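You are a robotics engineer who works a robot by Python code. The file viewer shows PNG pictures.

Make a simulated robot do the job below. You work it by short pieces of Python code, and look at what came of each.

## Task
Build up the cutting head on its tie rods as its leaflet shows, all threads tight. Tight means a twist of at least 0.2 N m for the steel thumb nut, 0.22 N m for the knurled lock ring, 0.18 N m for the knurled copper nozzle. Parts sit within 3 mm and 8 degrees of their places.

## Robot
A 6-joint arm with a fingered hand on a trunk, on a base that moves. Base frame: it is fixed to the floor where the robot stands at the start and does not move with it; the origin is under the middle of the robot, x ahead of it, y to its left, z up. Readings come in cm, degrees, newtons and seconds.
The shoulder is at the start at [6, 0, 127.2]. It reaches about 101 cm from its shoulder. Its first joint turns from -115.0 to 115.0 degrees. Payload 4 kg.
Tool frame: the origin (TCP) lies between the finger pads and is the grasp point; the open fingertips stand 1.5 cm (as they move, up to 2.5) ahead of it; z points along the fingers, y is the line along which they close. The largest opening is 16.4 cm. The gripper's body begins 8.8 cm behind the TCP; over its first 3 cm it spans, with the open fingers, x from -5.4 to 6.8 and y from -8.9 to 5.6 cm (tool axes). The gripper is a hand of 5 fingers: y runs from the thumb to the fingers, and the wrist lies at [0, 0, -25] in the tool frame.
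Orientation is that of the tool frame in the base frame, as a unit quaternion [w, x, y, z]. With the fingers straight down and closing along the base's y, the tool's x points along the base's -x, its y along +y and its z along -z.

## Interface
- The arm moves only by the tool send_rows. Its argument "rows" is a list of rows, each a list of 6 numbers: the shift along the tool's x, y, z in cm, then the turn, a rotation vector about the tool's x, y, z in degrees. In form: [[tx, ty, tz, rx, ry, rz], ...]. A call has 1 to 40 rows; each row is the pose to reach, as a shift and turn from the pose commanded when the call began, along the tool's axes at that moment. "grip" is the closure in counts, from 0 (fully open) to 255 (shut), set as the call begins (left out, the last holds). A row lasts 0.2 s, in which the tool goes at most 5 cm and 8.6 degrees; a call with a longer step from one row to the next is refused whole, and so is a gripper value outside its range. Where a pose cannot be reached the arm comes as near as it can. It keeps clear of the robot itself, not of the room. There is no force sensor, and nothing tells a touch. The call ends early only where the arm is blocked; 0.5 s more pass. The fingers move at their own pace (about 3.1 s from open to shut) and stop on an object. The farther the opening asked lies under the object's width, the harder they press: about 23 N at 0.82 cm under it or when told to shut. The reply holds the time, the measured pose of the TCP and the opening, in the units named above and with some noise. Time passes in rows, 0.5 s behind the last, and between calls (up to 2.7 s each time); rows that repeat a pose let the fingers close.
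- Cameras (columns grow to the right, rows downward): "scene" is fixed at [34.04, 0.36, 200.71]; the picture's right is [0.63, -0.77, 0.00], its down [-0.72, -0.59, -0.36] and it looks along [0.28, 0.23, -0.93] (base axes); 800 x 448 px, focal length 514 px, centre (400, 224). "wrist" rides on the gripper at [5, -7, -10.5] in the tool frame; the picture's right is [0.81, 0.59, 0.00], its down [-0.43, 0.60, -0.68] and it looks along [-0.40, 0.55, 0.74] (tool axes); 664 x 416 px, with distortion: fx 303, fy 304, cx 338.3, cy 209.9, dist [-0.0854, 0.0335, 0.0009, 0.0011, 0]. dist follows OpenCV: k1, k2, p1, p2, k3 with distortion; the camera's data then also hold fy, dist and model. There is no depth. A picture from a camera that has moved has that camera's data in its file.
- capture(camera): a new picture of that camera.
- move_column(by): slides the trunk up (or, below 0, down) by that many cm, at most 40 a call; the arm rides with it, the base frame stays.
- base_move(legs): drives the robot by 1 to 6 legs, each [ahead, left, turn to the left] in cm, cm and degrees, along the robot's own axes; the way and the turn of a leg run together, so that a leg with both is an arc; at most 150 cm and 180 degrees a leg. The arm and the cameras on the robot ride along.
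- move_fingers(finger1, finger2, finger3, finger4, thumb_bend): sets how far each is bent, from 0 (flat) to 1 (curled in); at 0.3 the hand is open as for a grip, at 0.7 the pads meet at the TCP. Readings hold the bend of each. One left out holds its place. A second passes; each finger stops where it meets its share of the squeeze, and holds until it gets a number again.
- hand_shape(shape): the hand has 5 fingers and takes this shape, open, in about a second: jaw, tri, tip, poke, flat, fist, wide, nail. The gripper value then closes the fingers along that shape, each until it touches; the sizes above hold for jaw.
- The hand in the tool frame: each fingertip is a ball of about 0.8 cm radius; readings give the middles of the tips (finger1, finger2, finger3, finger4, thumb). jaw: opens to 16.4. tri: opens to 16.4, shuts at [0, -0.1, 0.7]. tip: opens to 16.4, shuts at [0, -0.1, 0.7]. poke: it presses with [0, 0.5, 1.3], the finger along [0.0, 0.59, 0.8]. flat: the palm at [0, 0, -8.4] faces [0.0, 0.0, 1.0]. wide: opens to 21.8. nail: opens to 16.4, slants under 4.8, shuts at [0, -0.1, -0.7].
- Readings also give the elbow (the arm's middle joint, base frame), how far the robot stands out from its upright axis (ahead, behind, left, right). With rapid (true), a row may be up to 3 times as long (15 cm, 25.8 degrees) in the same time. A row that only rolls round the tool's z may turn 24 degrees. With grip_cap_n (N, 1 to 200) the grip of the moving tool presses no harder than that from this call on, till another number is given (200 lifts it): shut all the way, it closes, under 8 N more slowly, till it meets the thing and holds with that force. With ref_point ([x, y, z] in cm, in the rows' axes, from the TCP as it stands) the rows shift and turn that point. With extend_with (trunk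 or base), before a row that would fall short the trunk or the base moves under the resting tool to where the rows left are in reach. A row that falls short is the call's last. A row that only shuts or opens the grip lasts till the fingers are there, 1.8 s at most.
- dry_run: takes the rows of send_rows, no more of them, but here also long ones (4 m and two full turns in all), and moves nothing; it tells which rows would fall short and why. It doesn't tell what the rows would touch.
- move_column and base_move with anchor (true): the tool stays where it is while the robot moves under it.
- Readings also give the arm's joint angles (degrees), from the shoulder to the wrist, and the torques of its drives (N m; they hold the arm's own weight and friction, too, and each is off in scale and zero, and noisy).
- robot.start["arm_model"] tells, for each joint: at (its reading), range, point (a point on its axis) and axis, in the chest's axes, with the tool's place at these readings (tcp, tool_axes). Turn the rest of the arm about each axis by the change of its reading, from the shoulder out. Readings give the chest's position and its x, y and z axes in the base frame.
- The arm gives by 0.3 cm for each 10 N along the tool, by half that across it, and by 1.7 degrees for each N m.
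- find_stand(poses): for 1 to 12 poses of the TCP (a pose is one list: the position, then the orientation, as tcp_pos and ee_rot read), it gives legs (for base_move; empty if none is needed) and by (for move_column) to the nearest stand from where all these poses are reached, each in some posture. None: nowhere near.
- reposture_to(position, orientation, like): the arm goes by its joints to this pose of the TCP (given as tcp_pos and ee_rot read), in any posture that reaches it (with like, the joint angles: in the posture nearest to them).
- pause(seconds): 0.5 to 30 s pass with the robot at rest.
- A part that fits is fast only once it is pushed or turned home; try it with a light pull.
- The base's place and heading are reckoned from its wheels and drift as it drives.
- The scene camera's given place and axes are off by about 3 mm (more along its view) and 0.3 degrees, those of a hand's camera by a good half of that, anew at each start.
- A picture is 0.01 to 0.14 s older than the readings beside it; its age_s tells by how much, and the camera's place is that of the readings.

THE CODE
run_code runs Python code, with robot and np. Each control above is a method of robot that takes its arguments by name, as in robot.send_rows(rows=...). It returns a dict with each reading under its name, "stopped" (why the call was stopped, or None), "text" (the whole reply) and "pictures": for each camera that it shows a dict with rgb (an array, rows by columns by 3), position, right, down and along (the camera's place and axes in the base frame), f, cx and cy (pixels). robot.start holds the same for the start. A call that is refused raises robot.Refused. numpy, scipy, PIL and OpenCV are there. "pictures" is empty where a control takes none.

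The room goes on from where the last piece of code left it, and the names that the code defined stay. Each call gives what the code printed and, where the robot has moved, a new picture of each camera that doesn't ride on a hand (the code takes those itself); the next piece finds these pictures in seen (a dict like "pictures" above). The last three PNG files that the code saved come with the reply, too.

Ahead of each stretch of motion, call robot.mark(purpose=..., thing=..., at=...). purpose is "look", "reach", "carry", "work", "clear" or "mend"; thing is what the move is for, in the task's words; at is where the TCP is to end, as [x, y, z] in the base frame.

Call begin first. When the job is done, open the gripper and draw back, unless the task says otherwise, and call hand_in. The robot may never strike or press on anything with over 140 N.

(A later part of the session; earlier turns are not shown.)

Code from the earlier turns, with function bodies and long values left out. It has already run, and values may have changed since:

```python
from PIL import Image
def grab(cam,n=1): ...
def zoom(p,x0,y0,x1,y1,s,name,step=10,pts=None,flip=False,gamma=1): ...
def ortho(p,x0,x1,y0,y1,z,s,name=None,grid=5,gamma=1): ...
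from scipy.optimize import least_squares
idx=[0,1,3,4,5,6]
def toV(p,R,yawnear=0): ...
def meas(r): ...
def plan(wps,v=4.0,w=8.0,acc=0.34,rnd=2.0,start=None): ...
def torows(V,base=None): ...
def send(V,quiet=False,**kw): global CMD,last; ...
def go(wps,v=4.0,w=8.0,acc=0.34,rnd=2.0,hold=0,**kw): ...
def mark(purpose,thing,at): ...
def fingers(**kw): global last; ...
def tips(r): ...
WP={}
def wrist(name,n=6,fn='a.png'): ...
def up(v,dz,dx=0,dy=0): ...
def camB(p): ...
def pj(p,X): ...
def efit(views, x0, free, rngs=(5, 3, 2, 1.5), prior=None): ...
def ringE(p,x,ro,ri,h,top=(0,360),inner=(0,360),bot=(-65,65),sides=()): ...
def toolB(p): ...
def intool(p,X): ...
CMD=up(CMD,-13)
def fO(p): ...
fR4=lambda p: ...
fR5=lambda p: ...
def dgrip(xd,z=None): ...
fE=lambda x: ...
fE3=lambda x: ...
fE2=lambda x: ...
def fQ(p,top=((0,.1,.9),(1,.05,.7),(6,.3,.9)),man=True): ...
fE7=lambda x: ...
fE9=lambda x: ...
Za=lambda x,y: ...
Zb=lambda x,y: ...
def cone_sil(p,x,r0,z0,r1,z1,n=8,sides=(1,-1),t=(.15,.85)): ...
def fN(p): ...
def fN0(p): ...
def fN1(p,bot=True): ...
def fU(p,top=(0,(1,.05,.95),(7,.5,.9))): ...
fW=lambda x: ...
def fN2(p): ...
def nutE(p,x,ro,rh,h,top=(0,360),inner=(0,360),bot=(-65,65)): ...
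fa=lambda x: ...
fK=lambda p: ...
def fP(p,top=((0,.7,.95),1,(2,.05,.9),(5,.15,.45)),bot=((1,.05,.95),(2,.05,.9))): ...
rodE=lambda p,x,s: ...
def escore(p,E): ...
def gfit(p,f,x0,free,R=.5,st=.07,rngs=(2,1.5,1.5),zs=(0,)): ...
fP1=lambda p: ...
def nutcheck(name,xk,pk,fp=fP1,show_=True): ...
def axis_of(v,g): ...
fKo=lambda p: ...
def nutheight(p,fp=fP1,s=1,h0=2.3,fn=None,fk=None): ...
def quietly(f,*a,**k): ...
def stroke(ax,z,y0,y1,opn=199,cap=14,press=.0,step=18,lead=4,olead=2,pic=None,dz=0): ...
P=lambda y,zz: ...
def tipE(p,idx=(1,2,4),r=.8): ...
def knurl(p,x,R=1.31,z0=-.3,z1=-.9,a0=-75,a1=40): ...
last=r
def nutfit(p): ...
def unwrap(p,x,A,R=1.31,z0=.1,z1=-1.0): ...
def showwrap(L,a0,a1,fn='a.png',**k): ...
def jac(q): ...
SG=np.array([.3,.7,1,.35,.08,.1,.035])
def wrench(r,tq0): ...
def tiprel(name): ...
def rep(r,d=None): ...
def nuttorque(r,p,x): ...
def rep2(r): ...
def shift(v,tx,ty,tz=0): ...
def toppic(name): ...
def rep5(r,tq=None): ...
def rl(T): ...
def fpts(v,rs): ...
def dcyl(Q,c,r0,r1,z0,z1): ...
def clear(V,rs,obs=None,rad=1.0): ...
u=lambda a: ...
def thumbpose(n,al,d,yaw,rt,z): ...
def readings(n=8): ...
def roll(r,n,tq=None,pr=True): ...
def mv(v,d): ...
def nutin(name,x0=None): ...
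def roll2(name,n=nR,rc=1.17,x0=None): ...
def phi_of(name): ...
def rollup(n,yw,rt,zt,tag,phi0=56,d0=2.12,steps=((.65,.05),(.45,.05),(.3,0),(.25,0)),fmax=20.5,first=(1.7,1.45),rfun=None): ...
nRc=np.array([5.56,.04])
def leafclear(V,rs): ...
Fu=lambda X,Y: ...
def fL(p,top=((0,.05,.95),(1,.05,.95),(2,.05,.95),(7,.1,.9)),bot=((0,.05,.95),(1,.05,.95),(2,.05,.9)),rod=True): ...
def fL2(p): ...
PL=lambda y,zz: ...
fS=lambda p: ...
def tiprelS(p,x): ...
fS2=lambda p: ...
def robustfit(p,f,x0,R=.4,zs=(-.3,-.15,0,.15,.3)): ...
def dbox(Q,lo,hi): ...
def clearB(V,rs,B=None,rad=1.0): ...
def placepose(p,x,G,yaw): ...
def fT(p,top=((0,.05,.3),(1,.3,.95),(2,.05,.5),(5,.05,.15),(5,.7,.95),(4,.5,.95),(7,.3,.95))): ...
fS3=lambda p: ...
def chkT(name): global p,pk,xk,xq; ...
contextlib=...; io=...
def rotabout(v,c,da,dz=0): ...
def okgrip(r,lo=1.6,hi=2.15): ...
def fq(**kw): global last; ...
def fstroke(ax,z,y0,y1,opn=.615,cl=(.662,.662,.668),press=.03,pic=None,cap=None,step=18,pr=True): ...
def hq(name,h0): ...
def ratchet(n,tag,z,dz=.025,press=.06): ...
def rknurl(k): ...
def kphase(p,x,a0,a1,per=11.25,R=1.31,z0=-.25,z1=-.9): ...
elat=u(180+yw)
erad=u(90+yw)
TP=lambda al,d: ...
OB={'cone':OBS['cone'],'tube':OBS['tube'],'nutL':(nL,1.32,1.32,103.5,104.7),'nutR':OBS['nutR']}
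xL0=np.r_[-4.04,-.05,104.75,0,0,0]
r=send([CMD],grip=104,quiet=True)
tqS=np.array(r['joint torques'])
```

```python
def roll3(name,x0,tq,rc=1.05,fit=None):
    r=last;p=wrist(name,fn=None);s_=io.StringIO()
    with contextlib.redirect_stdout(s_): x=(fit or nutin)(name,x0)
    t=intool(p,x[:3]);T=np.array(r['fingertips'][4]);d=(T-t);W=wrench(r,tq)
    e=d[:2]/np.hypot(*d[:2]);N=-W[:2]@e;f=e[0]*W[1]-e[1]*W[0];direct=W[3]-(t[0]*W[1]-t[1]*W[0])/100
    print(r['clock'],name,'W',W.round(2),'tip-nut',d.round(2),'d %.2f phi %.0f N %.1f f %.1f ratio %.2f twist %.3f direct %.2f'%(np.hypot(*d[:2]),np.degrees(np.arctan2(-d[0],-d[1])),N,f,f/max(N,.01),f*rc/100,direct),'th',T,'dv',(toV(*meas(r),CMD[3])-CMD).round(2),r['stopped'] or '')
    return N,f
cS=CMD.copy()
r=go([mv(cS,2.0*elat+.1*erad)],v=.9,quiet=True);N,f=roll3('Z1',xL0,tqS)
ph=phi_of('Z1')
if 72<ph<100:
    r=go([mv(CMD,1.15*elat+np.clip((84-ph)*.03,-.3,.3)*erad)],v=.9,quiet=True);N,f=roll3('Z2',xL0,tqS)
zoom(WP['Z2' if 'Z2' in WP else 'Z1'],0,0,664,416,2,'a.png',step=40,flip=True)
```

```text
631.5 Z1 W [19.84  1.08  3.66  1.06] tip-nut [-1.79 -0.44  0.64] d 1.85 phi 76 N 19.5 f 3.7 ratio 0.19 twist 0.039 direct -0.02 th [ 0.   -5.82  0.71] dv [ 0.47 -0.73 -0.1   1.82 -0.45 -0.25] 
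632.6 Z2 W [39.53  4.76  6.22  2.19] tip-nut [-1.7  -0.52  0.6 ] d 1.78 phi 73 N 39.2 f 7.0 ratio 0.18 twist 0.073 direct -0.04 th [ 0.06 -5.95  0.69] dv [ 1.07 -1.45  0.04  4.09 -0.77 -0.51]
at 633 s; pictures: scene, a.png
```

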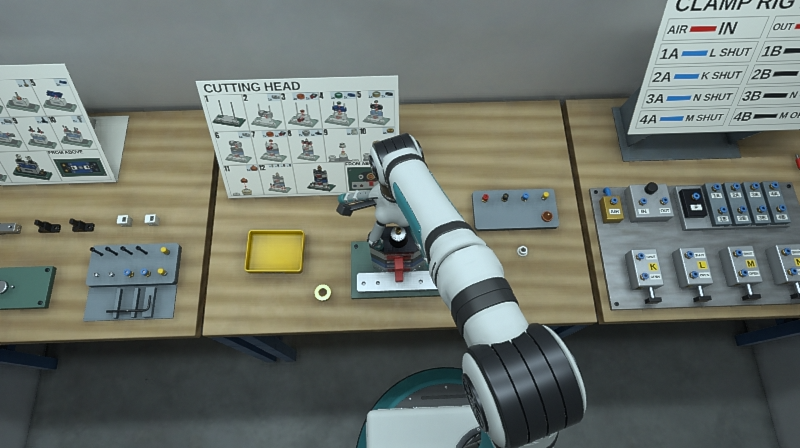

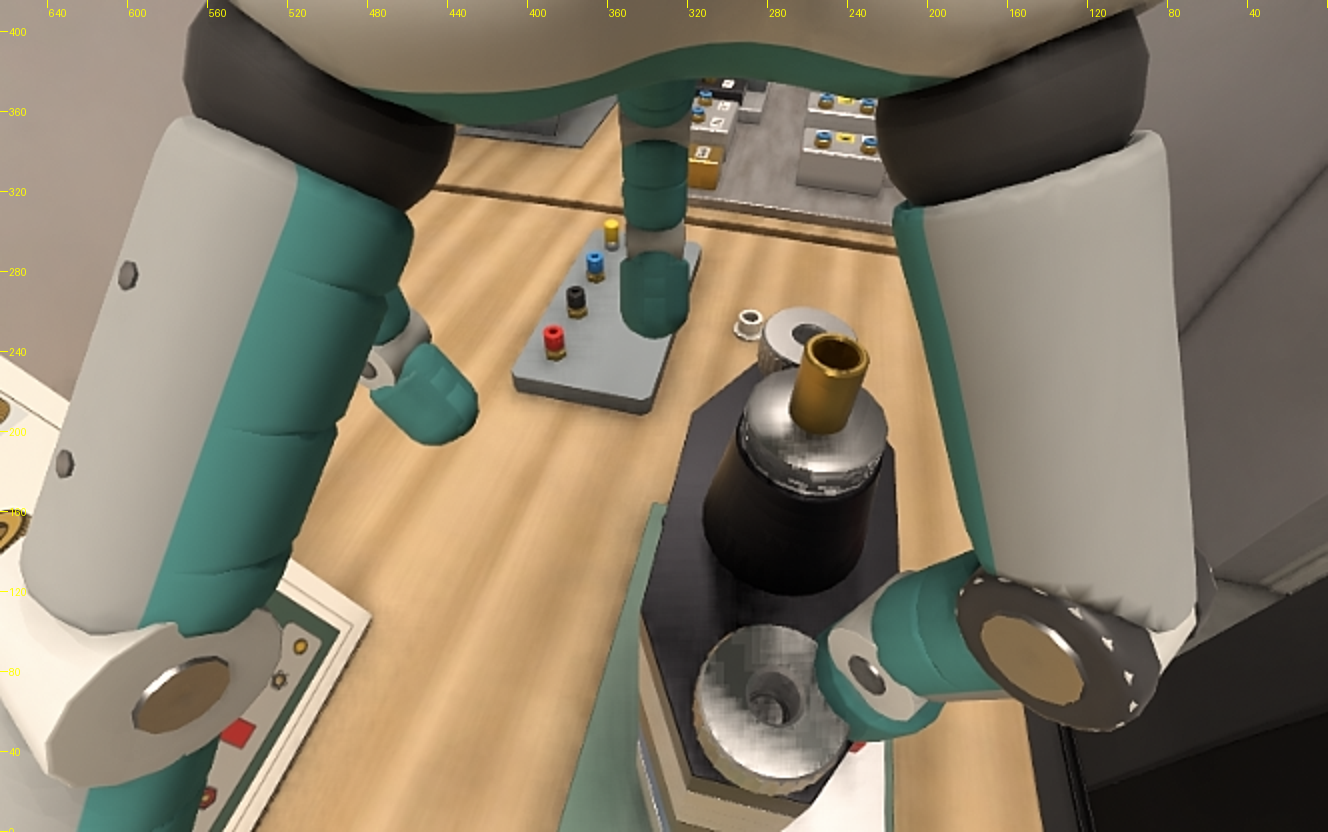

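```python
names=[]
for i,(dl,dr) in enumerate([(1.15,.12),(.05,-.35),(0,-.3),(0,-.3),(0,-.3),(0,-.3)]):
    r=go([mv(CMD,dl*elat+dr*erad)],v=.9,quiet=True) if i==0 else send([mv(CMD,dl*elat+dr*erad)],quiet=True)
    nm='Z%d'%(i+3);names.append(nm);N,f=roll3(nm,xL0,tqS)
    if f>=24 or phi_of(nm)<55 or N>78 or r['stopped']: break
if phi_of(nm)>=30:
    e=mv(cS,.1*elat-.6*erad);r=send([CMD+(e-CMD)*.45,CMD+(e-CMD)*.85,e],quiet=True)
roll3('Z9',xL0,tqS)
zoom(WP['Z9'],0,0,664,416,2,'a.png',step=40,flip=True)
showwrap([(WP[n_],WP[n_]['xk']) for n_ in ['Z2']+names+['Z9']],100,230,fn='b.png')
```

```text
633.7 Z3 W [64.1  10.52 11.74  3.65] tip-nut [-1.6  -0.7   0.67] d 1.75 phi 66 N 63.0 f 16.0 ratio 0.25 twist 0.168 direct 0.01 th [ 0.   -6.12  0.7 ] dv [ 1.61 -2.07 -0.05  6.68 -1.77 -0.73] 
634.3 Z4 W [67.78 11.03 12.87  3.71] tip-nut [-1.69 -0.65  0.68] d 1.81 phi 69 N 67.2 f 14.2 ratio 0.21 twist 0.149 direct 0.08 th [-0.08 -5.75  0.67] dv [ 1.64 -2.13 -0.1   6.92 -1.88 -0.86] 
635.0 Z5 W [70.23 11.03 13.67  3.71] tip-nut [-1.57 -0.7   0.69] d 1.72 phi 66 N 68.6 f 18.6 ratio 0.27 twist 0.195 direct 0.11 th [-0.02 -5.58  0.74] dv [ 1.66 -1.98  0.01  6.76 -2.11 -0.88] 
635.7 Z6 W [70.72  9.39 13.28  3.62] tip-nut [-1.41 -0.87  0.39] d 1.65 phi 58 N 65.2 f 29.0 ratio 0.45 twist 0.305 direct 0.26 th [ 0.03 -5.42  0.59] dv [ 1.86 -2.03 -0.14  6.92 -1.87 -0.98] 
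636.8 Z9 W [-0.06  0.    0.01  0.01] tip-nut [-2.48 -0.15  0.55] d 2.49 phi 86 N -0.1 f -0.0 ratio -0.82 twist -0.000 direct 0.01 th [ 0.05 -4.98  0.62] dv [-0.08 -0.02  0.21  0.36  0.34  0.01]
at 637 s; pictures: scene, a.png, b.png
```

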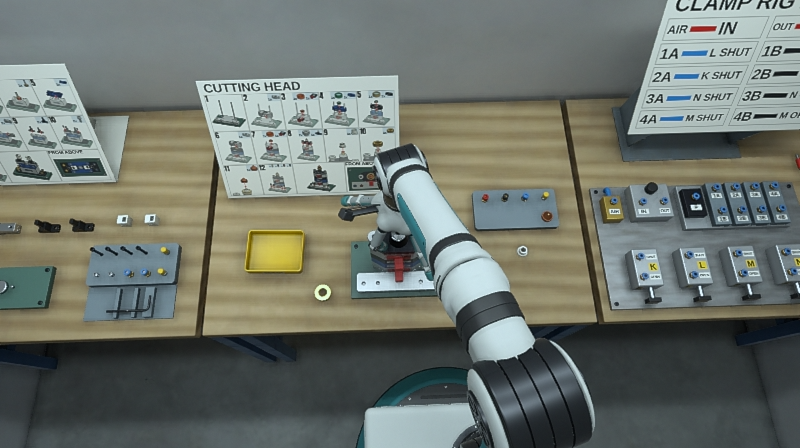

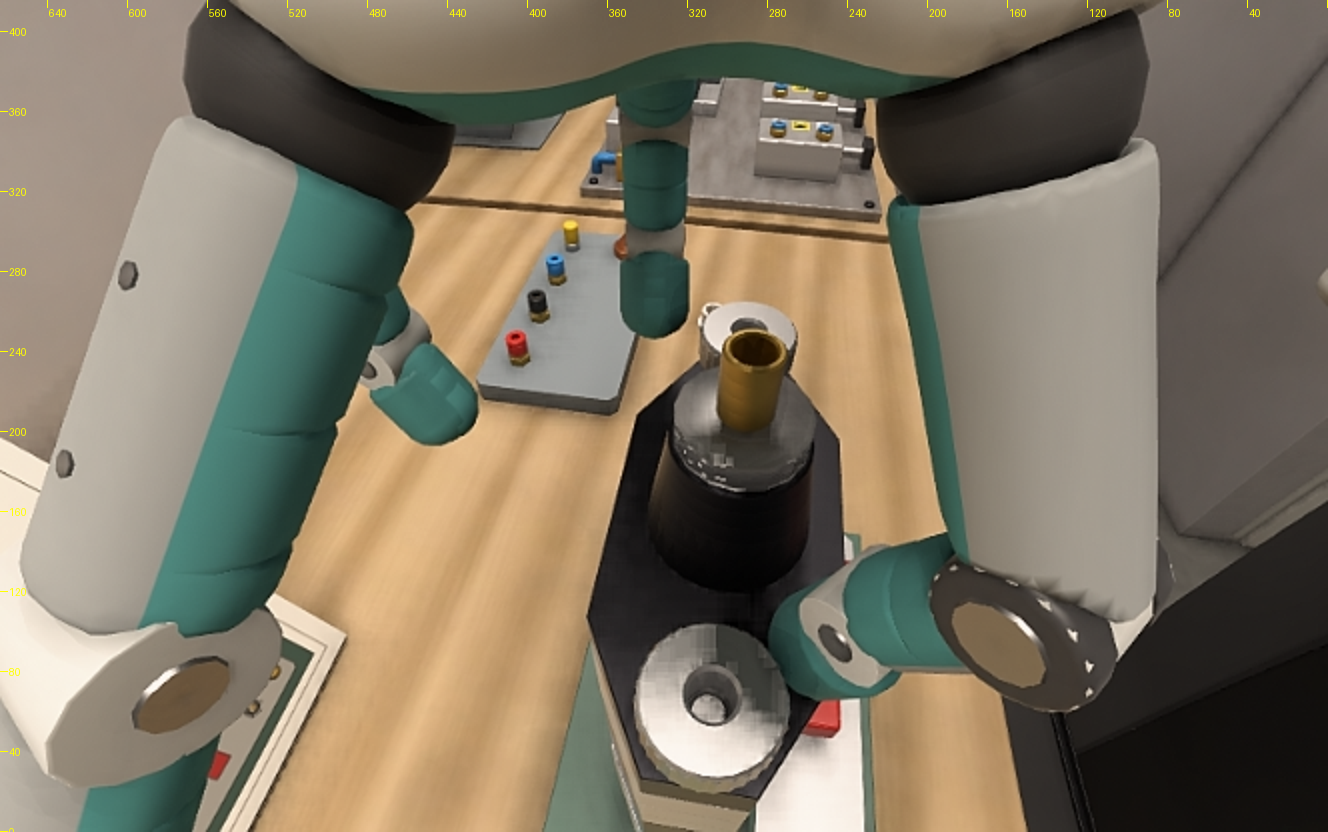

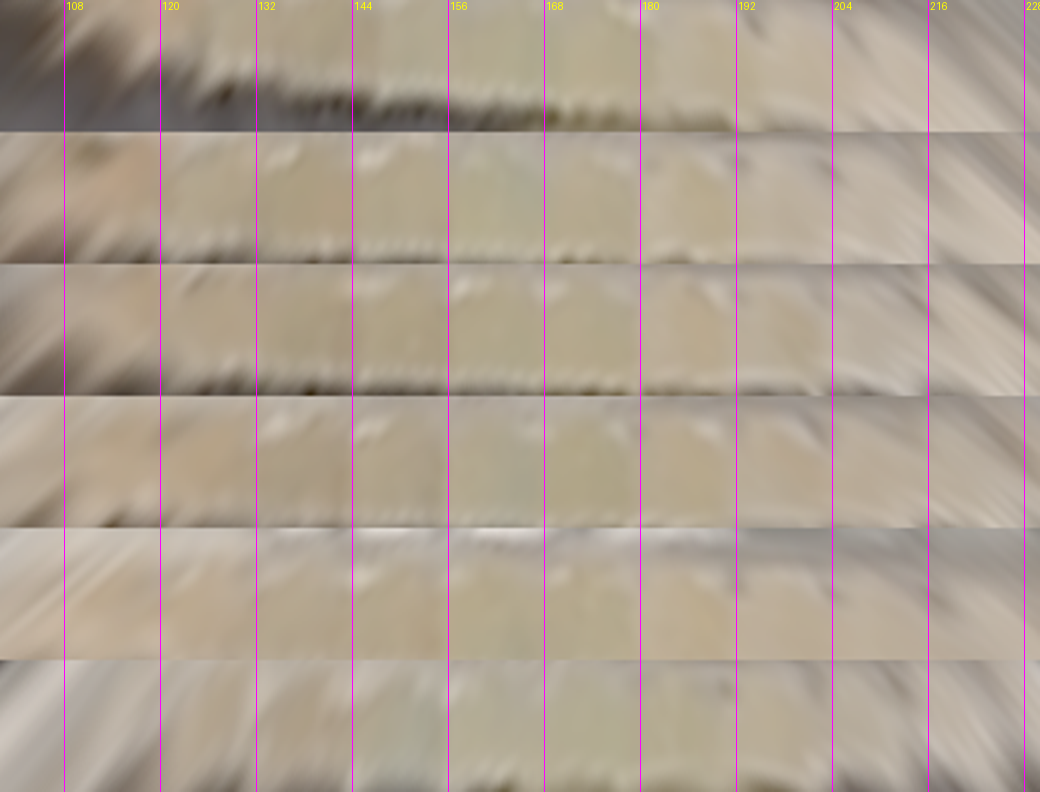

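```python
print(SG,idx)
SAM=[]
def refit(k,x0,z):
    p=WP[k];f=lambda x:ringE(p,x,1.26,.5,1.12,top=(40,270),bot=None);s_=io.StringIO()
    with contextlib.redirect_stdout(s_):
        x=p['xk'].copy();C=camB(p)[0];t,R=toolB(p)
        x=efit([(p,f)],x,[0,1,2],rngs=(2,1.5))
    return x
tqV=np.mean([WP[k]['r']['joint torques'] for k in ['T2','T9','T15','V0','V9']],0);tqZ=np.mean([tqS,WP['Z9']['r']['joint torques']],0)
print(tqV.round(2),tqZ.round(2))
for k in ['T3','T4','T7','T10','T11','T12','U0','U1','V1','V2','V3','V4','V5','V6','Z1','Z2','Z3','Z4','Z5','Z6']:
    p=WP[k];r=p['r'];c=intool(p,p['xk'][:3]);C=intool(p,camB(p)[0])
    # put the nut's top where the hand's measured height says it is
    t,R=toolB(p);o=camB(p)[0];d=p['xk'][:3]-o;ztop=104.79;c2=intool(p,o+d*(ztop-o[2])/d[2]);cm=(c+c2)/2
    J,R0=jac(r['joint angles']);dq=np.array(r['joint torques'])-(tqZ if k[0]=='Z' else tqV)
    SAM.append((k,J,R0,dq,cm,np.array(r['fingertips'][4])));print(k,c.round(2),c2.round(2),dq.round(2))
```

```text
[0.3   0.7   1.    0.35  0.08  0.1   0.035] [0, 1, 3, 4, 5, 6]
[  1.37 -16.01   0.78  -6.65   0.07  -0.08  -0.03] [  1.16 -15.6    0.72  -6.56   0.06  -0.12  -0.01]
T3 [ 1.72 -4.84  0.23] [ 1.72 -4.84  0.21] [-3.99 -0.48  0.   -1.72  3.17 -1.67  0.62]
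T4 [ 1.53 -4.6   0.12] [ 1.54 -4.6   0.1 ] [-7.84 -0.96  0.03 -3.73  6.53 -3.47  1.32]
T7 [-0.4  -3.79  0.  ] [-0.41 -3.78  0.02] [ 2.55 -0.98  0.06 -1.01 -2.51 -0.99 -0.34]
T10 [ 1.15 -4.56  0.14] [ 1.19 -4.58  0.05] [-2.07 -2.34  0.06 -5.85  2.15 -5.1   0.68]
T11 [ 1.04 -4.41  0.11] [ 1.12 -4.46 -0.08] [-4.47 -3.02  0.08 -9.13  4.08 -7.32  1.17]
T12 [ 0.87 -4.56  0.2 ] [ 0.96 -4.61 -0.01] [-6.74 -4.35 -0.01 -9.96  6.04 -8.48  1.62]
U0 [ 1.01 -4.94  0.1 ] [ 1.09 -4.98 -0.09] [-3.53 -4.06 -0.02 -7.58  3.49 -5.98  1.06]
U1 [ 0.84 -4.81  0.09] [ 0.92 -4.85 -0.11] [-6.03 -4.18  0.06 -9.91  5.53 -7.59  1.54]
V1 [ 1.76 -5.44  0.14] [ 1.8  -5.46  0.02] [-6.75 -1.34 -0.09 -1.38  5.58 -0.99  1.11]
V2 [ 1.56 -5.47  0.01] [ 1.57 -5.47 -0.01] [-14.14  -3.33   0.1   -3.92  11.61  -2.66   2.36]
V3 [ 1.53 -5.44  0.2 ] [ 1.53 -5.44  0.2 ] [-18.55  -1.12  -0.04  -4.77  15.25  -4.38   3.15]
V4 [ 1.51 -5.28  0.23] [ 1.57 -5.31  0.05] [-20.9   -1.45   0.04  -4.65  17.26  -4.55   3.42]
V5 [ 1.49 -4.99  0.24] [ 1.54 -5.02  0.11] [-22.    -1.32  -0.06  -4.05  18.19  -4.16   3.49]
V6 [ 1.48 -4.72  0.21] [ 1.55 -4.76  0.01] [-22.31  -1.24   0.    -3.72  18.5   -3.76   3.37]
Z1 [ 1.79 -5.38  0.07] [ 1.84 -5.39 -0.06] [-1.9  -2.13  0.09 -5.52  2.66 -4.54  1.02]
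Z2 [ 1.76 -5.43  0.09] [ 1.79 -5.44  0.03] [ -3.76  -4.22   0.21 -11.6    5.02  -9.22   2.12]
Z3 [ 1.6  -5.42  0.03] [ 1.61 -5.42  0.01] [ -6.18  -5.8   -0.05 -17.83   8.22 -15.06   3.55]
Z4 [ 1.61 -5.1  -0.01] [ 1.6  -5.09  0.03] [ -7.14  -6.05   0.15 -18.49   8.58 -15.92   3.61]
Z5 [ 1.55 -4.88  0.05] [ 1.6  -4.9  -0.08] [ -7.56  -6.34   0.14 -18.87   8.82 -16.5    3.61]
Z6 [ 1.44 -4.55  0.2 ] [ 1.51 -4.6   0.01] [ -7.86  -6.87   0.1  -18.9    9.04 -16.44   3.51]
at 637 s; pictures: none, as the robot has not moved
```

```python
def model(sm,s,dl,F=None):
    k,J,R0,dq,c,T=sm;bc=T+np.array([0,dl,0]);d=(bc-c)[:2];D=np.hypot(*d);e=d/D
    rc=1.32-np.clip(2.12-D,0,.6)/2;cp=np.r_[c[:2]+rc*e,T[2]]
    rw=R0@cp/100;A=(J[:3].T+J[3:].T@np.array([[0,-rw[2],rw[1]],[rw[2],0,-rw[0]],[-rw[1],rw[0],0]]))@R0
    A=A[idx]*s[:,None];sg=np.hypot(SG[idx],.004*np.abs(dq[idx]))
    F=np.linalg.lstsq(A/sg[:,None],dq[idx]/sg,rcond=None)[0]
    N=-F[:2]@e;f=e[0]*F[1]-e[1]*F[0]
    return (A@F-dq[idx])/sg,F,N,f,f*rc/100
def fitcal(dl=None):
    def res(y):
        s=1+y[:6];d=y[6] if dl is None else dl
        return np.r_[np.concatenate([model(sm,s,d)[0] for sm in SAM]),y[:6]/.05,y[6]/.5]
    o=least_squares(res,np.zeros(7),loss='soft_l1');sd=np.sqrt(np.diag(np.linalg.inv(o.jac.T@o.jac)));return o,sd
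for dl in (None,0.,.3):
    o,sd=fitcal(dl);s=1+o.x[:6];d=o.x[6] if dl is None else dl
    print('scales',s.round(3),'offset',round(d,2),'sd',sd.round(3),'cost',round(o.cost,1))
    print(' '.join('%s:%.3f(%.2f)'%(sm[0],model(sm,s,d)[4],model(sm,s,d)[3]/model(sm,s,d)[2]) for sm in SAM))
o,sd=fitcal();SCAL=1+o.x[:6];DL=o.x[6]
for sm in SAM: m=model(sm,SCAL,DL);print(sm[0],m[1].round(1),m[0].round(1))
```

```text
scales [0.831 1.022 0.721 1.146 1.052 0.933] offset -0.78 sd [0.052 0.055 0.038 0.068 0.064 0.059 0.266] cost 27.3
T3:0.082(0.57) T4:0.200(0.73) T7:-0.078(-0.77) T10:0.044(0.17) T11:0.131(0.35) T12:0.235(0.55) U0:0.105(0.33) U1:0.215(0.54) V1:0.139(0.67) V2:0.282(0.68) V3:0.349(0.62) V4:0.454(0.74) V5:0.503(0.85) V6:0.512(0.82) Z1:0.115(0.54) Z2:0.226(0.52) Z3:0.416(0.61) Z4:0.420(0.57) Z5:0.467(0.63) Z6:0.558(0.81)
scales [0.802 1.001 0.705 1.135 1.035 0.99 ] offset 0.0 sd [0.033 0.048 0.026 0.045 0.041 0.039 0.5  ] cost 31.0
T3:0.031(0.21) T4:0.105(0.36) T7:-0.068(-0.67) T10:-0.005(-0.02) T11:0.060(0.16) T12:0.160(0.37) U0:0.047(0.15) U1:0.133(0.36) V1:0.045(0.20) V2:0.083(0.19) V3:0.083(0.14) V4:0.164(0.25) V5:0.195(0.30) V6:0.197(0.29) Z1:0.032(0.15) Z2:0.057(0.13) Z3:0.152(0.22) Z4:0.141(0.19) Z5:0.174(0.23) Z6:0.273(0.39)
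scales [0.784 0.993 0.695 1.122 1.019 1.009] offset 0.3 sd [0.03  0.049 0.024 0.041 0.037 0.036 0.5  ] cost 33.5
T3:0.008(0.05) T4:0.057(0.20) T7:-0.058(-0.62) T10:-0.029(-0.13) T11:0.021(0.06) T12:0.111(0.27) U0:0.014(0.05) U1:0.088(0.25) V1:0.006(0.03) V2:-0.001(-0.00) V3:-0.029(-0.05) V4:0.041(0.06) V5:0.064(0.09) V6:0.064(0.09) Z1:-0.003(-0.01) Z2:-0.014(-0.03) Z3:0.036(0.05) Z4:0.018(0.02) Z5:0.046(0.06) Z6:0.146(0.21)
T3 [12.2  2.4  0.5] [ 0.8  0.2 -0.  -0.2  0.3  1.2]
T4 [25.3  5.4  0.7] [ 0.3  0.1 -0.  -0.2  0.2  0.8]
T7 [-7.   6.7 -0.1] [ 2.2  0.8 -0.4  0.8  0.1 -0.2]
T10 [12.  15.9 -0.4] [ 0.4  0.5 -0.3 -0.4  0.4  1.3]
T11 [20.8 22.1 -1.8] [ 1.2 -0.5  0.6  0.   0.1  1. ]
T12 [28.3 24.3 -1.8] [ 0.9  0.9 -0.6  0.2  0.2  0.3]
U0 [17.3 18.5 -3.1] [ 0.3  0.7 -0.5 -0.1  0.3  0.5]
U1 [25.7 22.4 -3.7] [ 0.6 -0.3  0.3  0.2 -0.1  0. ]
V1 [19.7 -1.8 -1.4] [-0.2  0.5 -0.4  0.1  0.1 -0.3]
V2 [41.5 -0.7 -4.4] [ 0.2  0.8 -0.6 -0.   0.2  0.2]
V3 [54.9  1.6 -0.2] [ 0.3 -0.2  0.2  0.4 -0.1 -0.5]
V4 [61.4  0.8 -0.4] [ 0.2  0.4 -0.3 -0.5  0.3  1.1]
V5 [65.  -1.7 -0.4] [-0.9  0.6 -0.5 -0.1  0.1 -0.4]
V6 [66.2 -3.8 -0.9] [-1.9  0.4 -0.5 -0.5 -0.  -0.7]
Z1 [18.2  1.7 -1.3] [-0.5 -0.2 -0.1 -0.4  0.4  0.9]
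Z2 [36.4  6.  -3.2] [ 0.3 -0.7  0.7 -0.1  0.4  1. ]
Z3 [59.4 11.8 -2.9] [-0.3 -0.7  0.5 -0.2  0.1  0.4]
Z4 [63.2 12.1 -2.1] [ 0.5  0.   0.2  0.4 -0.5 -0.9]
Z5 [65.3 12.  -1.8] [ 0.8  0.4 -0.1  0.5 -0.2 -0.6]
Z6 [66.1 10.7 -2.6] [ 0.1  0.7 -0.6  0.1 -0.1 -0.6]
at 637 s; pictures: none, as the robot has not moved
```

```python
def roll4(name,x0,tq,ztop=104.79,R=1.32,fit=None):
    r=last;p=wrist(name,fn=None);s_=io.StringIO()
    with contextlib.redirect_stdout(s_): x=(fit or nutin)(name,x0)
    o=camB(p)[0];d=x[:3]-o;c=(intool(p,x[:3])+intool(p,o+d*(ztop-o[2])/d[2]))/2
    J,R0=jac(r['joint angles']);T=np.array(r['fingertips'][4])
    res,F,N,f,tw=model((name,J,R0,np.array(r['joint torques'])-tq,c,T),SC0,0.)
    dd=T-c;ph=np.degrees(np.arctan2(-dd[0],-dd[1]))
    print(r['clock'],name,'F',F.round(1),'tip-nut',dd.round(2),'phi %.0f N %.1f f %.1f ratio %.2f twist %.3f'%(ph,N,f,f/max(N,.01),tw),'th',T,r['stopped'] or '')
    return N,f,ph,tw
o,sd=fitcal(0.);SC0=1+o.x[:6]
def slide(tag,x0,tq,lat,rad0=0,nmax=6,twmax=.33,**kw):
    c0=CMD.copy()
    r=go([mv(c0,lat*elat+rad0*erad)],v=1.3,quiet=True);N,f,ph,tw=roll4(tag+'0',x0,tq,**kw);i=0
    while ph>47 and tw<twmax and N<80 and i<nmax and not r['stopped']:
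        i+=1;r=send([mv(CMD,-.4*erad+(.15 if N<60 else 0)*elat)],quiet=True);N,f,ph,tw=roll4(tag+str(i),x0,tq,**kw)
    if ph>=25:
        e=mv(c0,(rad0-.4*i-.3)*erad);send([CMD+(e-CMD)*.45,CMD+(e-CMD)*.85,e],quiet=True)
    roll4(tag+'9',x0,tq,**kw);return ph
mark('work','second thumb nut',CMD)
ph=slide('ZA',xL0,tqZ,4.1,0.)
zoom(WP['ZA9'],0,0,664,416,2,'a.png',step=40,flip=True)
```

```text
638.5 ZA0 F [-2.2  5.5 -2.2] tip-nut [ 1.58 -1.05  0.49] phi -56 N 4.8 f 3.4 ratio 0.70 twist 0.041 th [ 0.01 -5.75  0.68] 
638.5 ZA9 F [-2.2  5.5 -2.2] tip-nut [ 1.58 -1.05  0.49] phi -56 N 4.8 f 3.4 ratio 0.70 twist 0.041 th [ 0.01 -5.75  0.68]
at 638 s; pictures: scene, a.png
```

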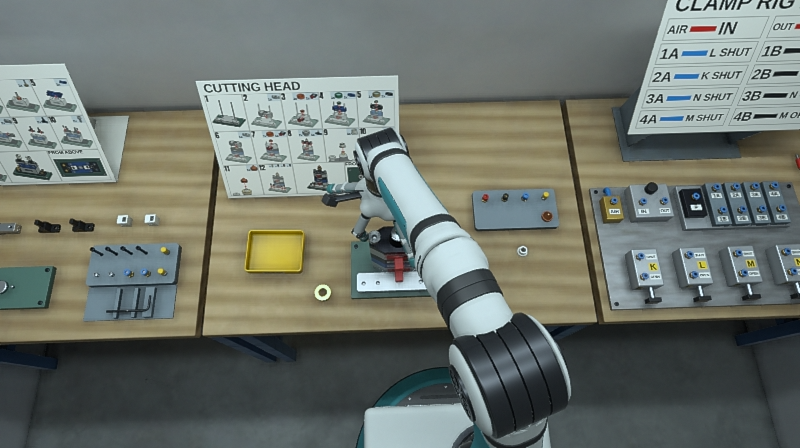

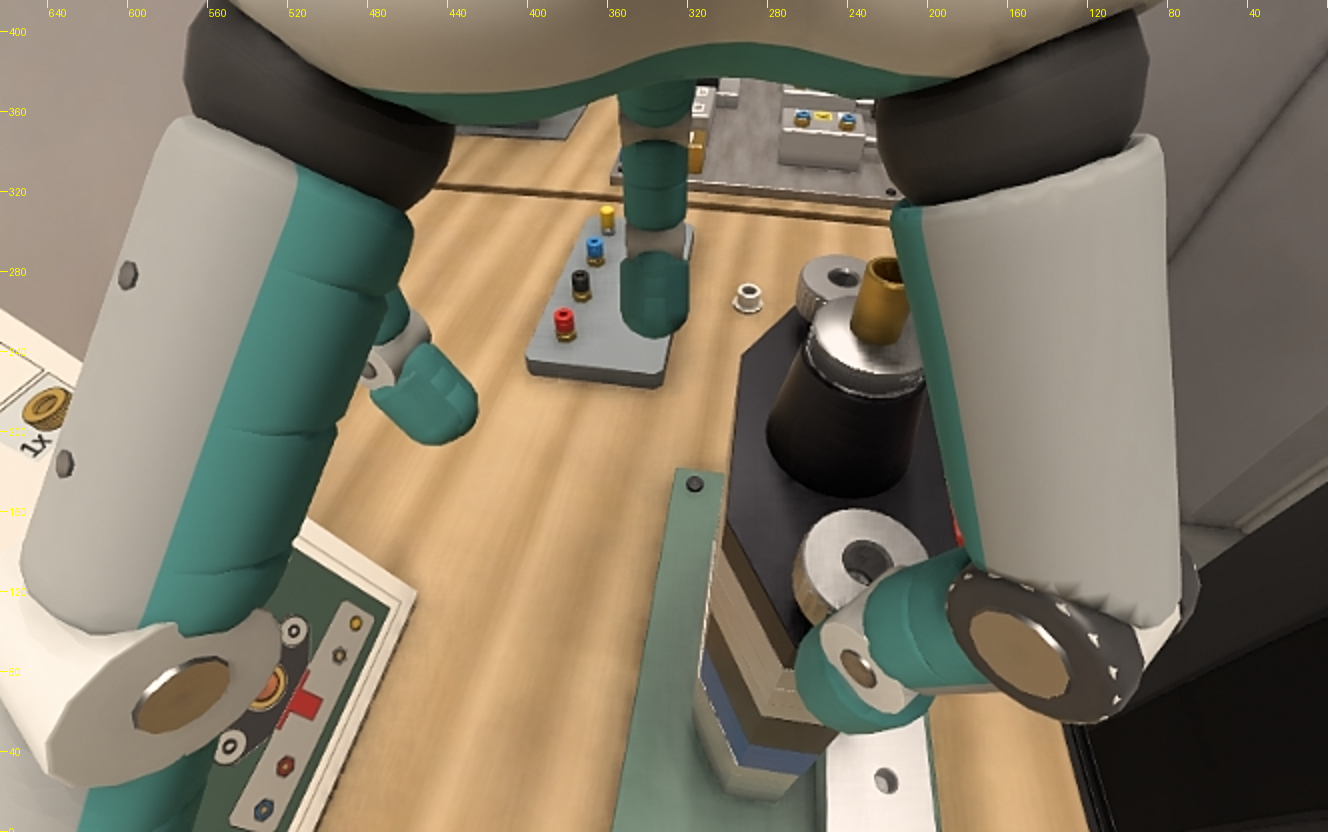

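```python
cS2=mv(cS,.15*elat+.2*erad)
wps=[mv(CMD,-1.55*erad+.2*elat),mv(cS,2.7*elat-2.45*erad),mv(cS,.3*elat-1.6*erad),cS2]
V=plan(wps,1.3,8,.34,.6);print(len(V),clear(V[1:],[11.8,5.6,5.6,11.8,5.75],OB))
r=send(V,quiet=True);N,f,ph,tw=roll4('ZB',xL0,tqZ)
def slide2(tag,x0,tq,lats=(1.85,1.15,1.1),nmax=7,twmax=.34,ph0=84,**kw):
    c0=CMD.copy();ph=ph0
    for j,l in enumerate(lats):
        r=go([mv(CMD,l*elat+np.clip((80-ph)*.03,-.2,.25)*erad)],v=1.0,quiet=True);N,f,ph,tw=roll4(tag+'l%d'%j,x0,tq,**kw)
        if ph<50 or ph>105 or r['stopped']: break
    i=0
    while 47<ph<105 and tw<twmax and N<80 and i<nmax and not r['stopped']:
        i+=1;r=send([mv(CMD,-.4*erad+(.15 if N<58 else 0)*elat)],quiet=True);N,f,ph,tw=roll4(tag+str(i),x0,tq,**kw)
    if ph>=25:
        e=mv(c0,((CMD-c0)[:2]@erad-.3)*erad-.2*elat);send([CMD+(e-CMD)*.45,CMD+(e-CMD)*.85,e],quiet=True);roll4(tag+'9',x0,tq,**kw)
    return ph
if 80<ph<96: ph=slide2('ZB',xL0,tqZ,ph0=ph)
p=wrist('ZBe')
```

```text
8 {'cone': [8.63, 4.29, 1.76, 3.85, 0.58], 'tube': [7.77, 6.09, 3.62, 3.67, 2.61], 'nutL': [6.39, 6.09, 5.95, 6.96, 0.08], 'nutR': [12.41, 5.74, 0.11, 4.9, 5.64]}
640.5 ZB F [0.  0.3 0.2] tip-nut [-2.6   0.01  0.44] phi 90 N 0.0 f -0.3 ratio -8.96 twist -0.004 th [-0.01 -5.64  0.64] 
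641.8 ZBl0 F [21.  -2.4 -0.2] tip-nut [-1.93 -0.06  0.53] phi 88 N 20.9 f 3.1 ratio 0.15 twist 0.037 th [-0.05 -5.5   0.68] 
642.9 ZBl1 F [41.4 -7.7 -2.8] tip-nut [-1.66 -0.04  0.48] phi 89 N 41.3 f 8.6 ratio 0.21 twist 0.094 th [ 0.09 -5.36  0.57] 
643.9 ZBl2 F [63.4 -9.2 -1.1] tip-nut [-1.64 -0.37  0.53] phi 77 N 59.8 f 22.9 ratio 0.38 twist 0.253 th [-0.03 -5.63  0.75] 
644.5 ZB1 F [-0.7  0.3 -3. ] tip-nut [ 1.77 -2.    0.49] phi -41 N 0.7 f -0.3 ratio -0.48 twist -0.004 th [ 0.   -6.63  0.69]
at 645 s; pictures: scene, a.png
```

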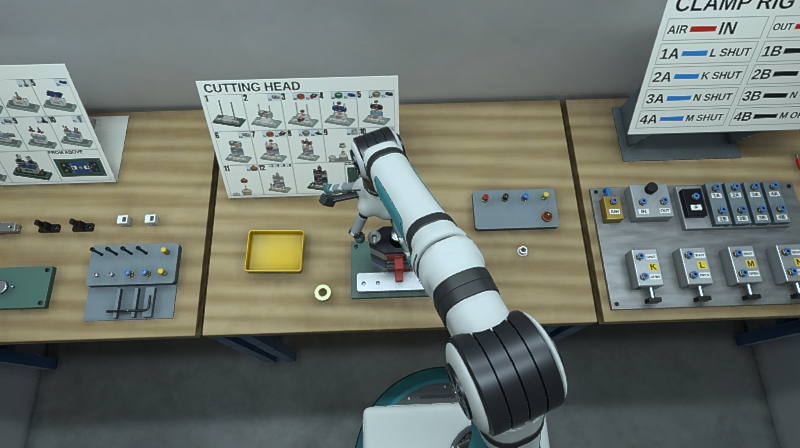

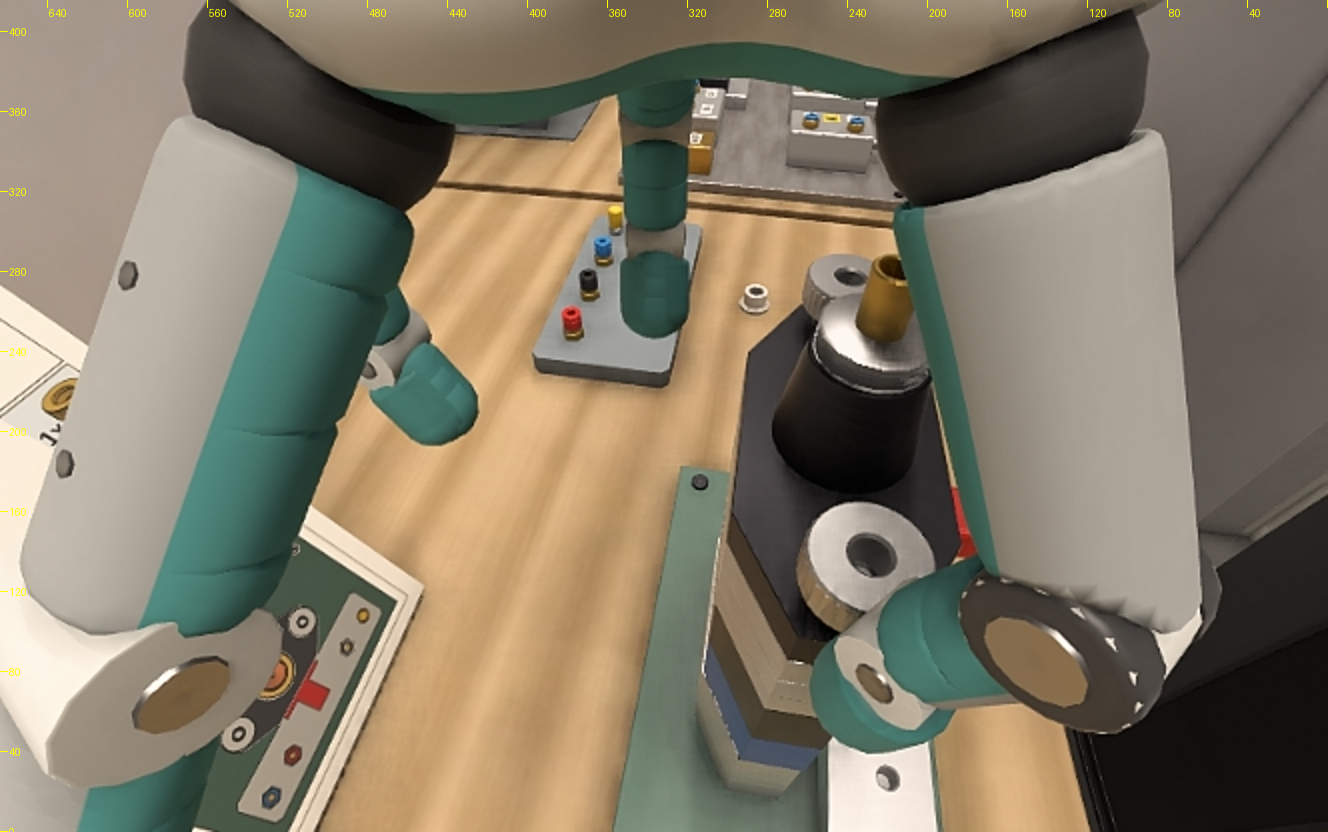

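```python
yw=45;zt=104.75;elat=u(180+yw);erad=u(90+yw)
S_=thumbpose(nRc,270+yw+89,2.6,yw,5.68,zt);print(S_)
wps=[up(CMD,4.5,0,1.2),np.r_[1,7.2,110.6,0,0,0],up(S_,4,0,.3),S_]
V=plan(wps,2.5,8.3,.34,1.5);print(len(V))
rsS=[11.8,5.6,5.6,11.8,5.75];print(clear(V,rsS,OB));print(clear([mv(S_,k*elat-j*erad) for k in (3.5,4.3,4.8) for j in (0,.6,1.2)],rsS,OB))
print(leafclear(V,rsS));print(robot.dry_run(rows=torows(V))['text'][:100])
```

```text
[  3.41391696   5.86247828 104.75        45.           0.           0.        ]
16
{'cone': [2.45, 4.54, 3.76, 3.69, 2.63], 'tube': [2.27, 5.98, 5.19, 3.51, 0.69], 'nutL': [2.93, 4.65, 7.34, 7.31, -0.4], 'nutR': [6.41, 7.9, 3.62, 4.09, 0.3]}
{'cone': [5.58, 2.87, 4.41, 8.89, 0.87], 'tube': [5.1, 4.73, 6.19, 8.02, 2.85], 'nutL': [4.77, 0.25, 5.89, 12.66, 5.96], 'nutR': [9.39, 7.6, 6.75, 6.58, -0.99]}
[16.94 15.88 14.57 19.4  23.47]
every row is in reach
fingertips at the last pose, as now bent (base frame): [[55.2, 20.7, 106.0], [
at 645 s; pictures: scene
```

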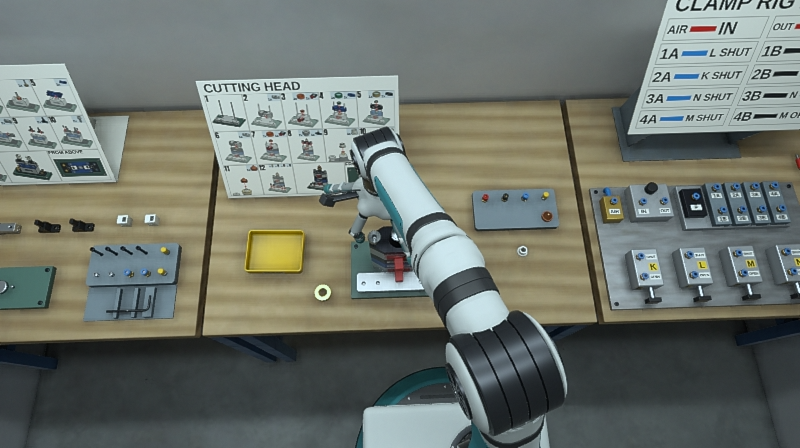

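```python
yw=35;elat=u(180+yw);erad=u(90+yw)
S_=thumbpose(nRc,270+yw+89,2.6,yw,5.68,zt)
wps=[up(CMD,4.5,-.7,.2),np.r_[1,7.4,110.8,-5,0,0],up(S_,4,0,.3),S_]
V=plan(wps,2.5,8.3,.34,1.5);print(len(V))
print(clear(V,rsS,OB));print(clear([mv(S_,k*elat-j*erad) for k in (3.5,4.3,4.8) for j in (0,.6,1.2)],rsS,OB))
mark('work','first thumb nut',S_)
r=send(V);tips(r);tqV2=(np.array(r['joint torques'])+tqV)/2
xR0=np.r_[5.56,-.12,104.79,0,0,0];N,f,ph,tw=roll4('ZC',xR0,tqV2)
zoom(WP['ZC'],0,0,664,416,2,'a.png',step=40,flip=True)
```

```text
15
{'cone': [1.87, 5.34, 3.55, 3.79, 2.7], 'tube': [1.72, 6.79, 4.64, 3.61, 0.9], 'nutL': [1.48, 6.26, 7.13, 7.32, -0.34], 'nutR': [6.41, 7.91, 3.49, 4.28, 0.3]}
{'cone': [5.05, 3.47, 5.24, 9.29, 0.52], 'tube': [4.71, 5.29, 6.98, 8.41, 2.47], 'nutL': [3.25, 1.91, 7.31, 13.23, 5.65], 'nutR': [9.39, 7.61, 6.75, 6.58, -0.99]}
t 648.1 meas [  4.29   5.86 104.96  34.93   0.08  -0.09] d [-0.17 -0.29  0.21 -0.07  0.08 -0.09] w 9.69 q [-12.5, 14.5, 0.0, 106.2, 0.0, 59.3, -22.6] tq [1.12, -17.77, 0.69, -6.71, 0.02, -0.01, 0.0] chest z 114.22 
bend [0.0, 0.47, 0.46, 0.0, 0.46] r [11.93  5.58  5.67 11.86  5.73] z [-1.1   0.77  0.61 -1.15  0.67] lat [-0.13  0.02  0.02 -0.08 -0.03] w 9.69
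648.1 ZC F [ 0.  0. -1.] tip-nut [-2.46 -0.23  0.37] phi 85 N 0.0 f -0.0 ratio -0.90 twist -0.000 th [ 0.03 -5.73  0.67]
at 648 s; pictures: scene, a.png
```

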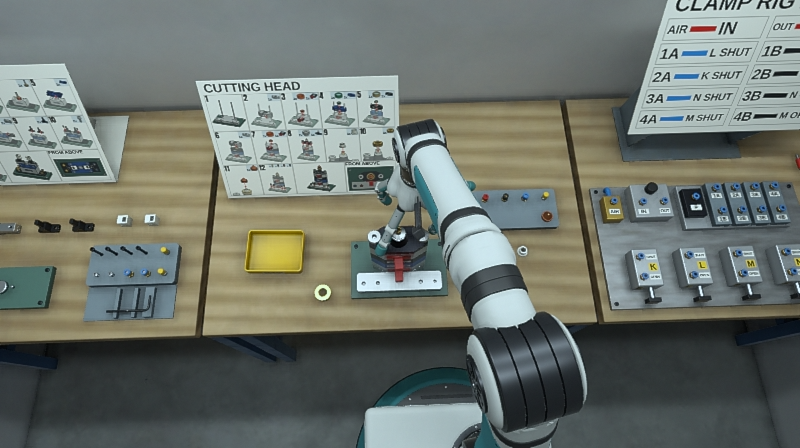

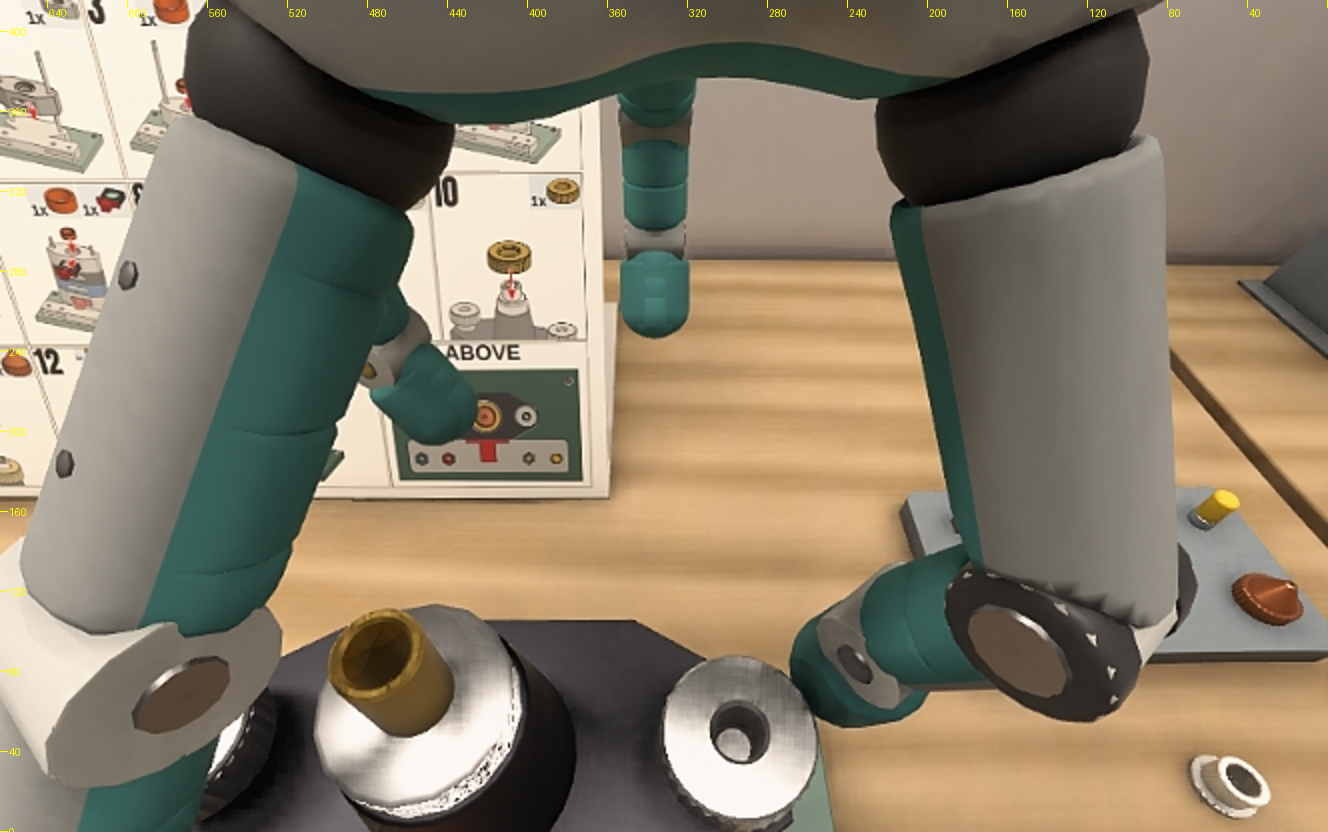

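```python
def slide3(tag,x0,tq,lats,dz=0,r0=0,nmax=7,twmax=.32,Nmin=58,**kw):
    c0=CMD.copy();ph=86
    for j,l in enumerate(lats):
        w=mv(CMD,l*elat+(r0 if j==0 else np.clip((82-ph)*.03,-.15,.25))*erad)
        r=go([up(mv(c0,.35*elat+r0*erad),dz),up(w,dz)] if j==0 else [w],v=1.0,rnd=.2,quiet=True);N,f,ph,tw=roll4(tag+'l%d'%j,x0,tq,**kw)
        if ph<50 or ph>105 or r['stopped']: break
    i=0
    while 47<ph<105 and tw<twmax and N<80 and i<nmax and not r['stopped']:
        i+=1;r=send([mv(CMD,-.4*erad+(.15 if N<Nmin else 0)*elat)],quiet=True);N,f,ph,tw=roll4(tag+str(i),x0,tq,**kw)
    if ph>=25:
        e=up(mv(c0,((CMD-c0)[:2]@erad-.3)*erad-.2*elat),dz);send([CMD+(e-CMD)*.45,CMD+(e-CMD)*.85,e],quiet=True);roll4(tag+'9',x0,tq,**kw)
    return ph
ph=slide3('ZC',xR0,tqV2,(1.7,1.15,1.1),dz=-.15,r0=.18)
p=wrist('ZCe')
```

```text
649.4 ZCl0 F [17.4 -0.2  0.5] tip-nut [-1.9   0.06  0.72] phi 92 N 17.4 f -0.3 ratio -0.02 twist -0.004 th [-0.05 -5.6   0.72] 
650.5 ZCl1 F [39.4  0.6  0.2] tip-nut [-1.78 -0.07  0.57] phi 88 N 39.4 f 1.0 ratio 0.02 twist 0.011 th [-0.04 -5.68  0.72] 
651.4 ZCl2 F [63.4  0.8 -1.2] tip-nut [-1.74 -0.12  0.58] phi 86 N 63.4 f 3.5 ratio 0.05 twist 0.039 th [-0.04 -5.68  0.72] 
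652.1 ZC1 F [68.6 -0.9 -2. ] tip-nut [-1.76 -0.21  0.61] phi 83 N 67.9 f 9.2 ratio 0.14 twist 0.106 th [-0.06 -5.49  0.68] 
652.8 ZC2 F [-0.7 -0.2  1.8] tip-nut [ 1.99 -1.37  0.39] phi -55 N 0.5 f -0.5 ratio -1.07 twist -0.007 th [-0.02 -5.91  0.63]
at 653 s; pictures: scene, a.png
```

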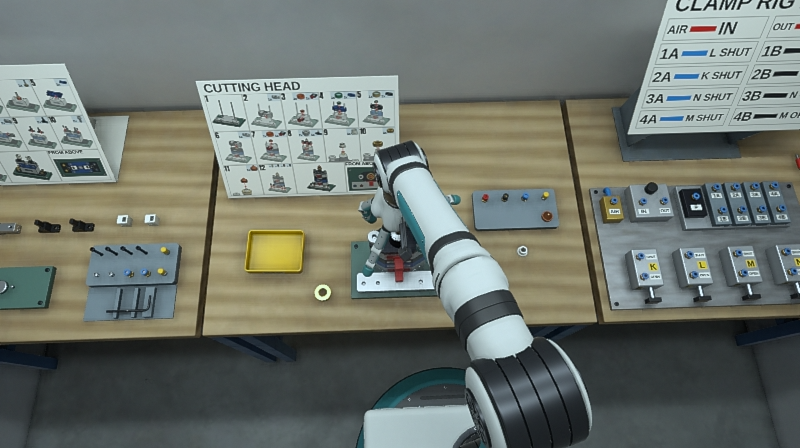

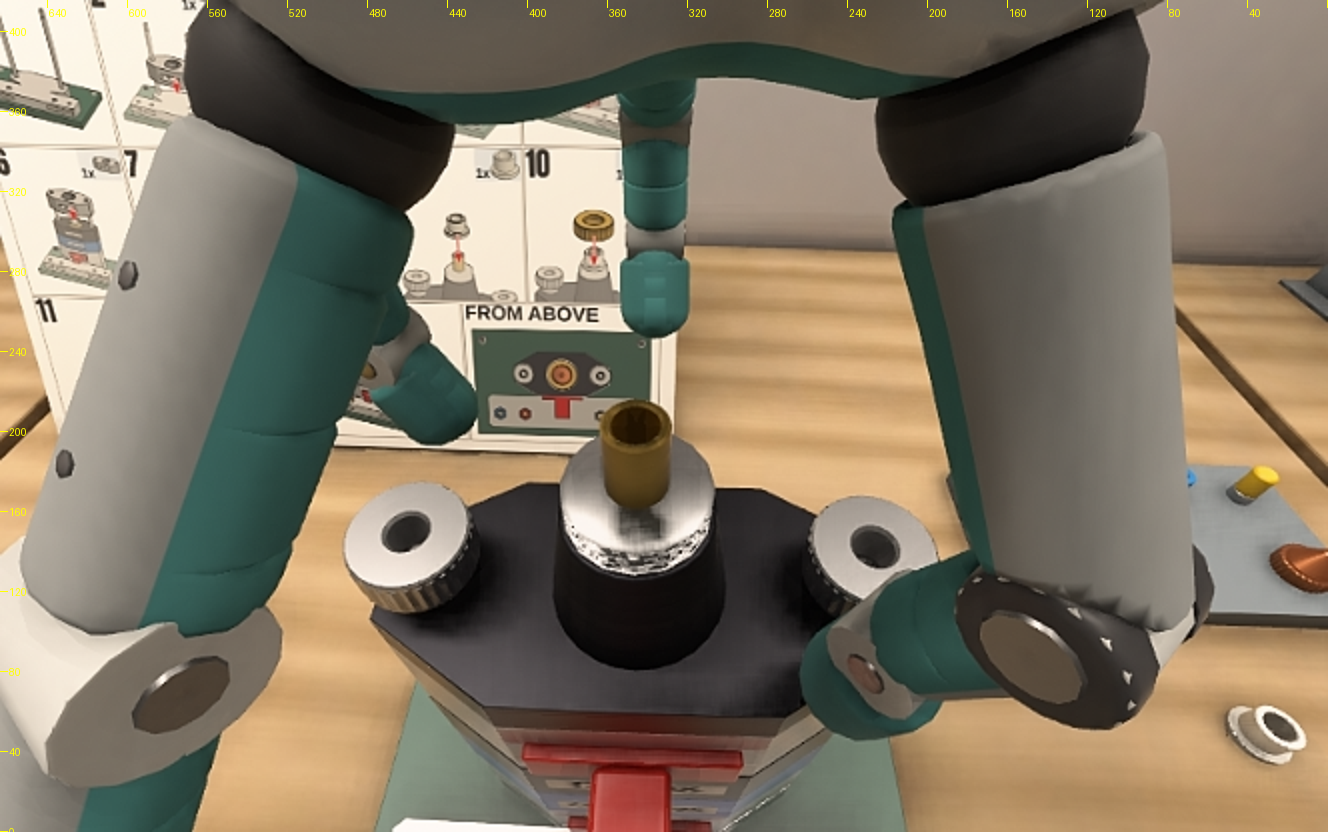

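```python
print(CMD)
def tclear(V,r0,r1,obs,t0=0,sps=(2.3,4.5),B=None):
    mins={};r0=np.array(r0,float);r1=np.array(r1,float)
    for i,v in enumerate(V):
        for sp in sps:
            t=t0+(i+1)*.2-.0;rs_=r0+np.clip(r1-r0,-sp*(t+.15),sp*(t+.15));c=clear(v,rs_,obs)
            if B: c.update(clearB(v,rs_,B))
            for k in c: mins[k]=np.minimum(mins.get(k,99),c[k])
    return {k:np.round(v,1).tolist() for k,v in mins.items()}
sc=grab('scene',8);ortho(sc,16,42,-4,20,86,36,'a.png',grid=2)
ims=[]
for k in ['E0','E1','Q0','Q1','A0']:
    p=WP[k];uv=pj(p,np.array([[30.3,2,85.6]]))[0];print(k,camB(p)[0].round(1),uv.round(0))
    x0,y0=int(np.clip(uv[0]-35,0,594)),int(np.clip(uv[1]-35,0,346));ims.append(np.array(Image.fromarray(p['rgb'][y0:y0+70,x0:x0+70][::-1,::-1].copy()).resize((350,350),Image.BICUBIC)))
Image.fromarray(np.concatenate(ims,1)).save('b.png')
```

```text
[  1.74962328   3.12743836 104.6         35.           0.           0.        ]
E0 [ 28.5   6.3 103.8] [278.  26.]
E1 [28.8  6.2 97.3] [250.  57.]
Q0 [ 16.3  -6.7 102. ] [217. 199.]
Q1 [21.2 -7.5 97.5] [136. 173.]
A0 [ 19.8 -15.1 106.4] [324. 217.]
at 653 s; pictures: a.png, b.png
```

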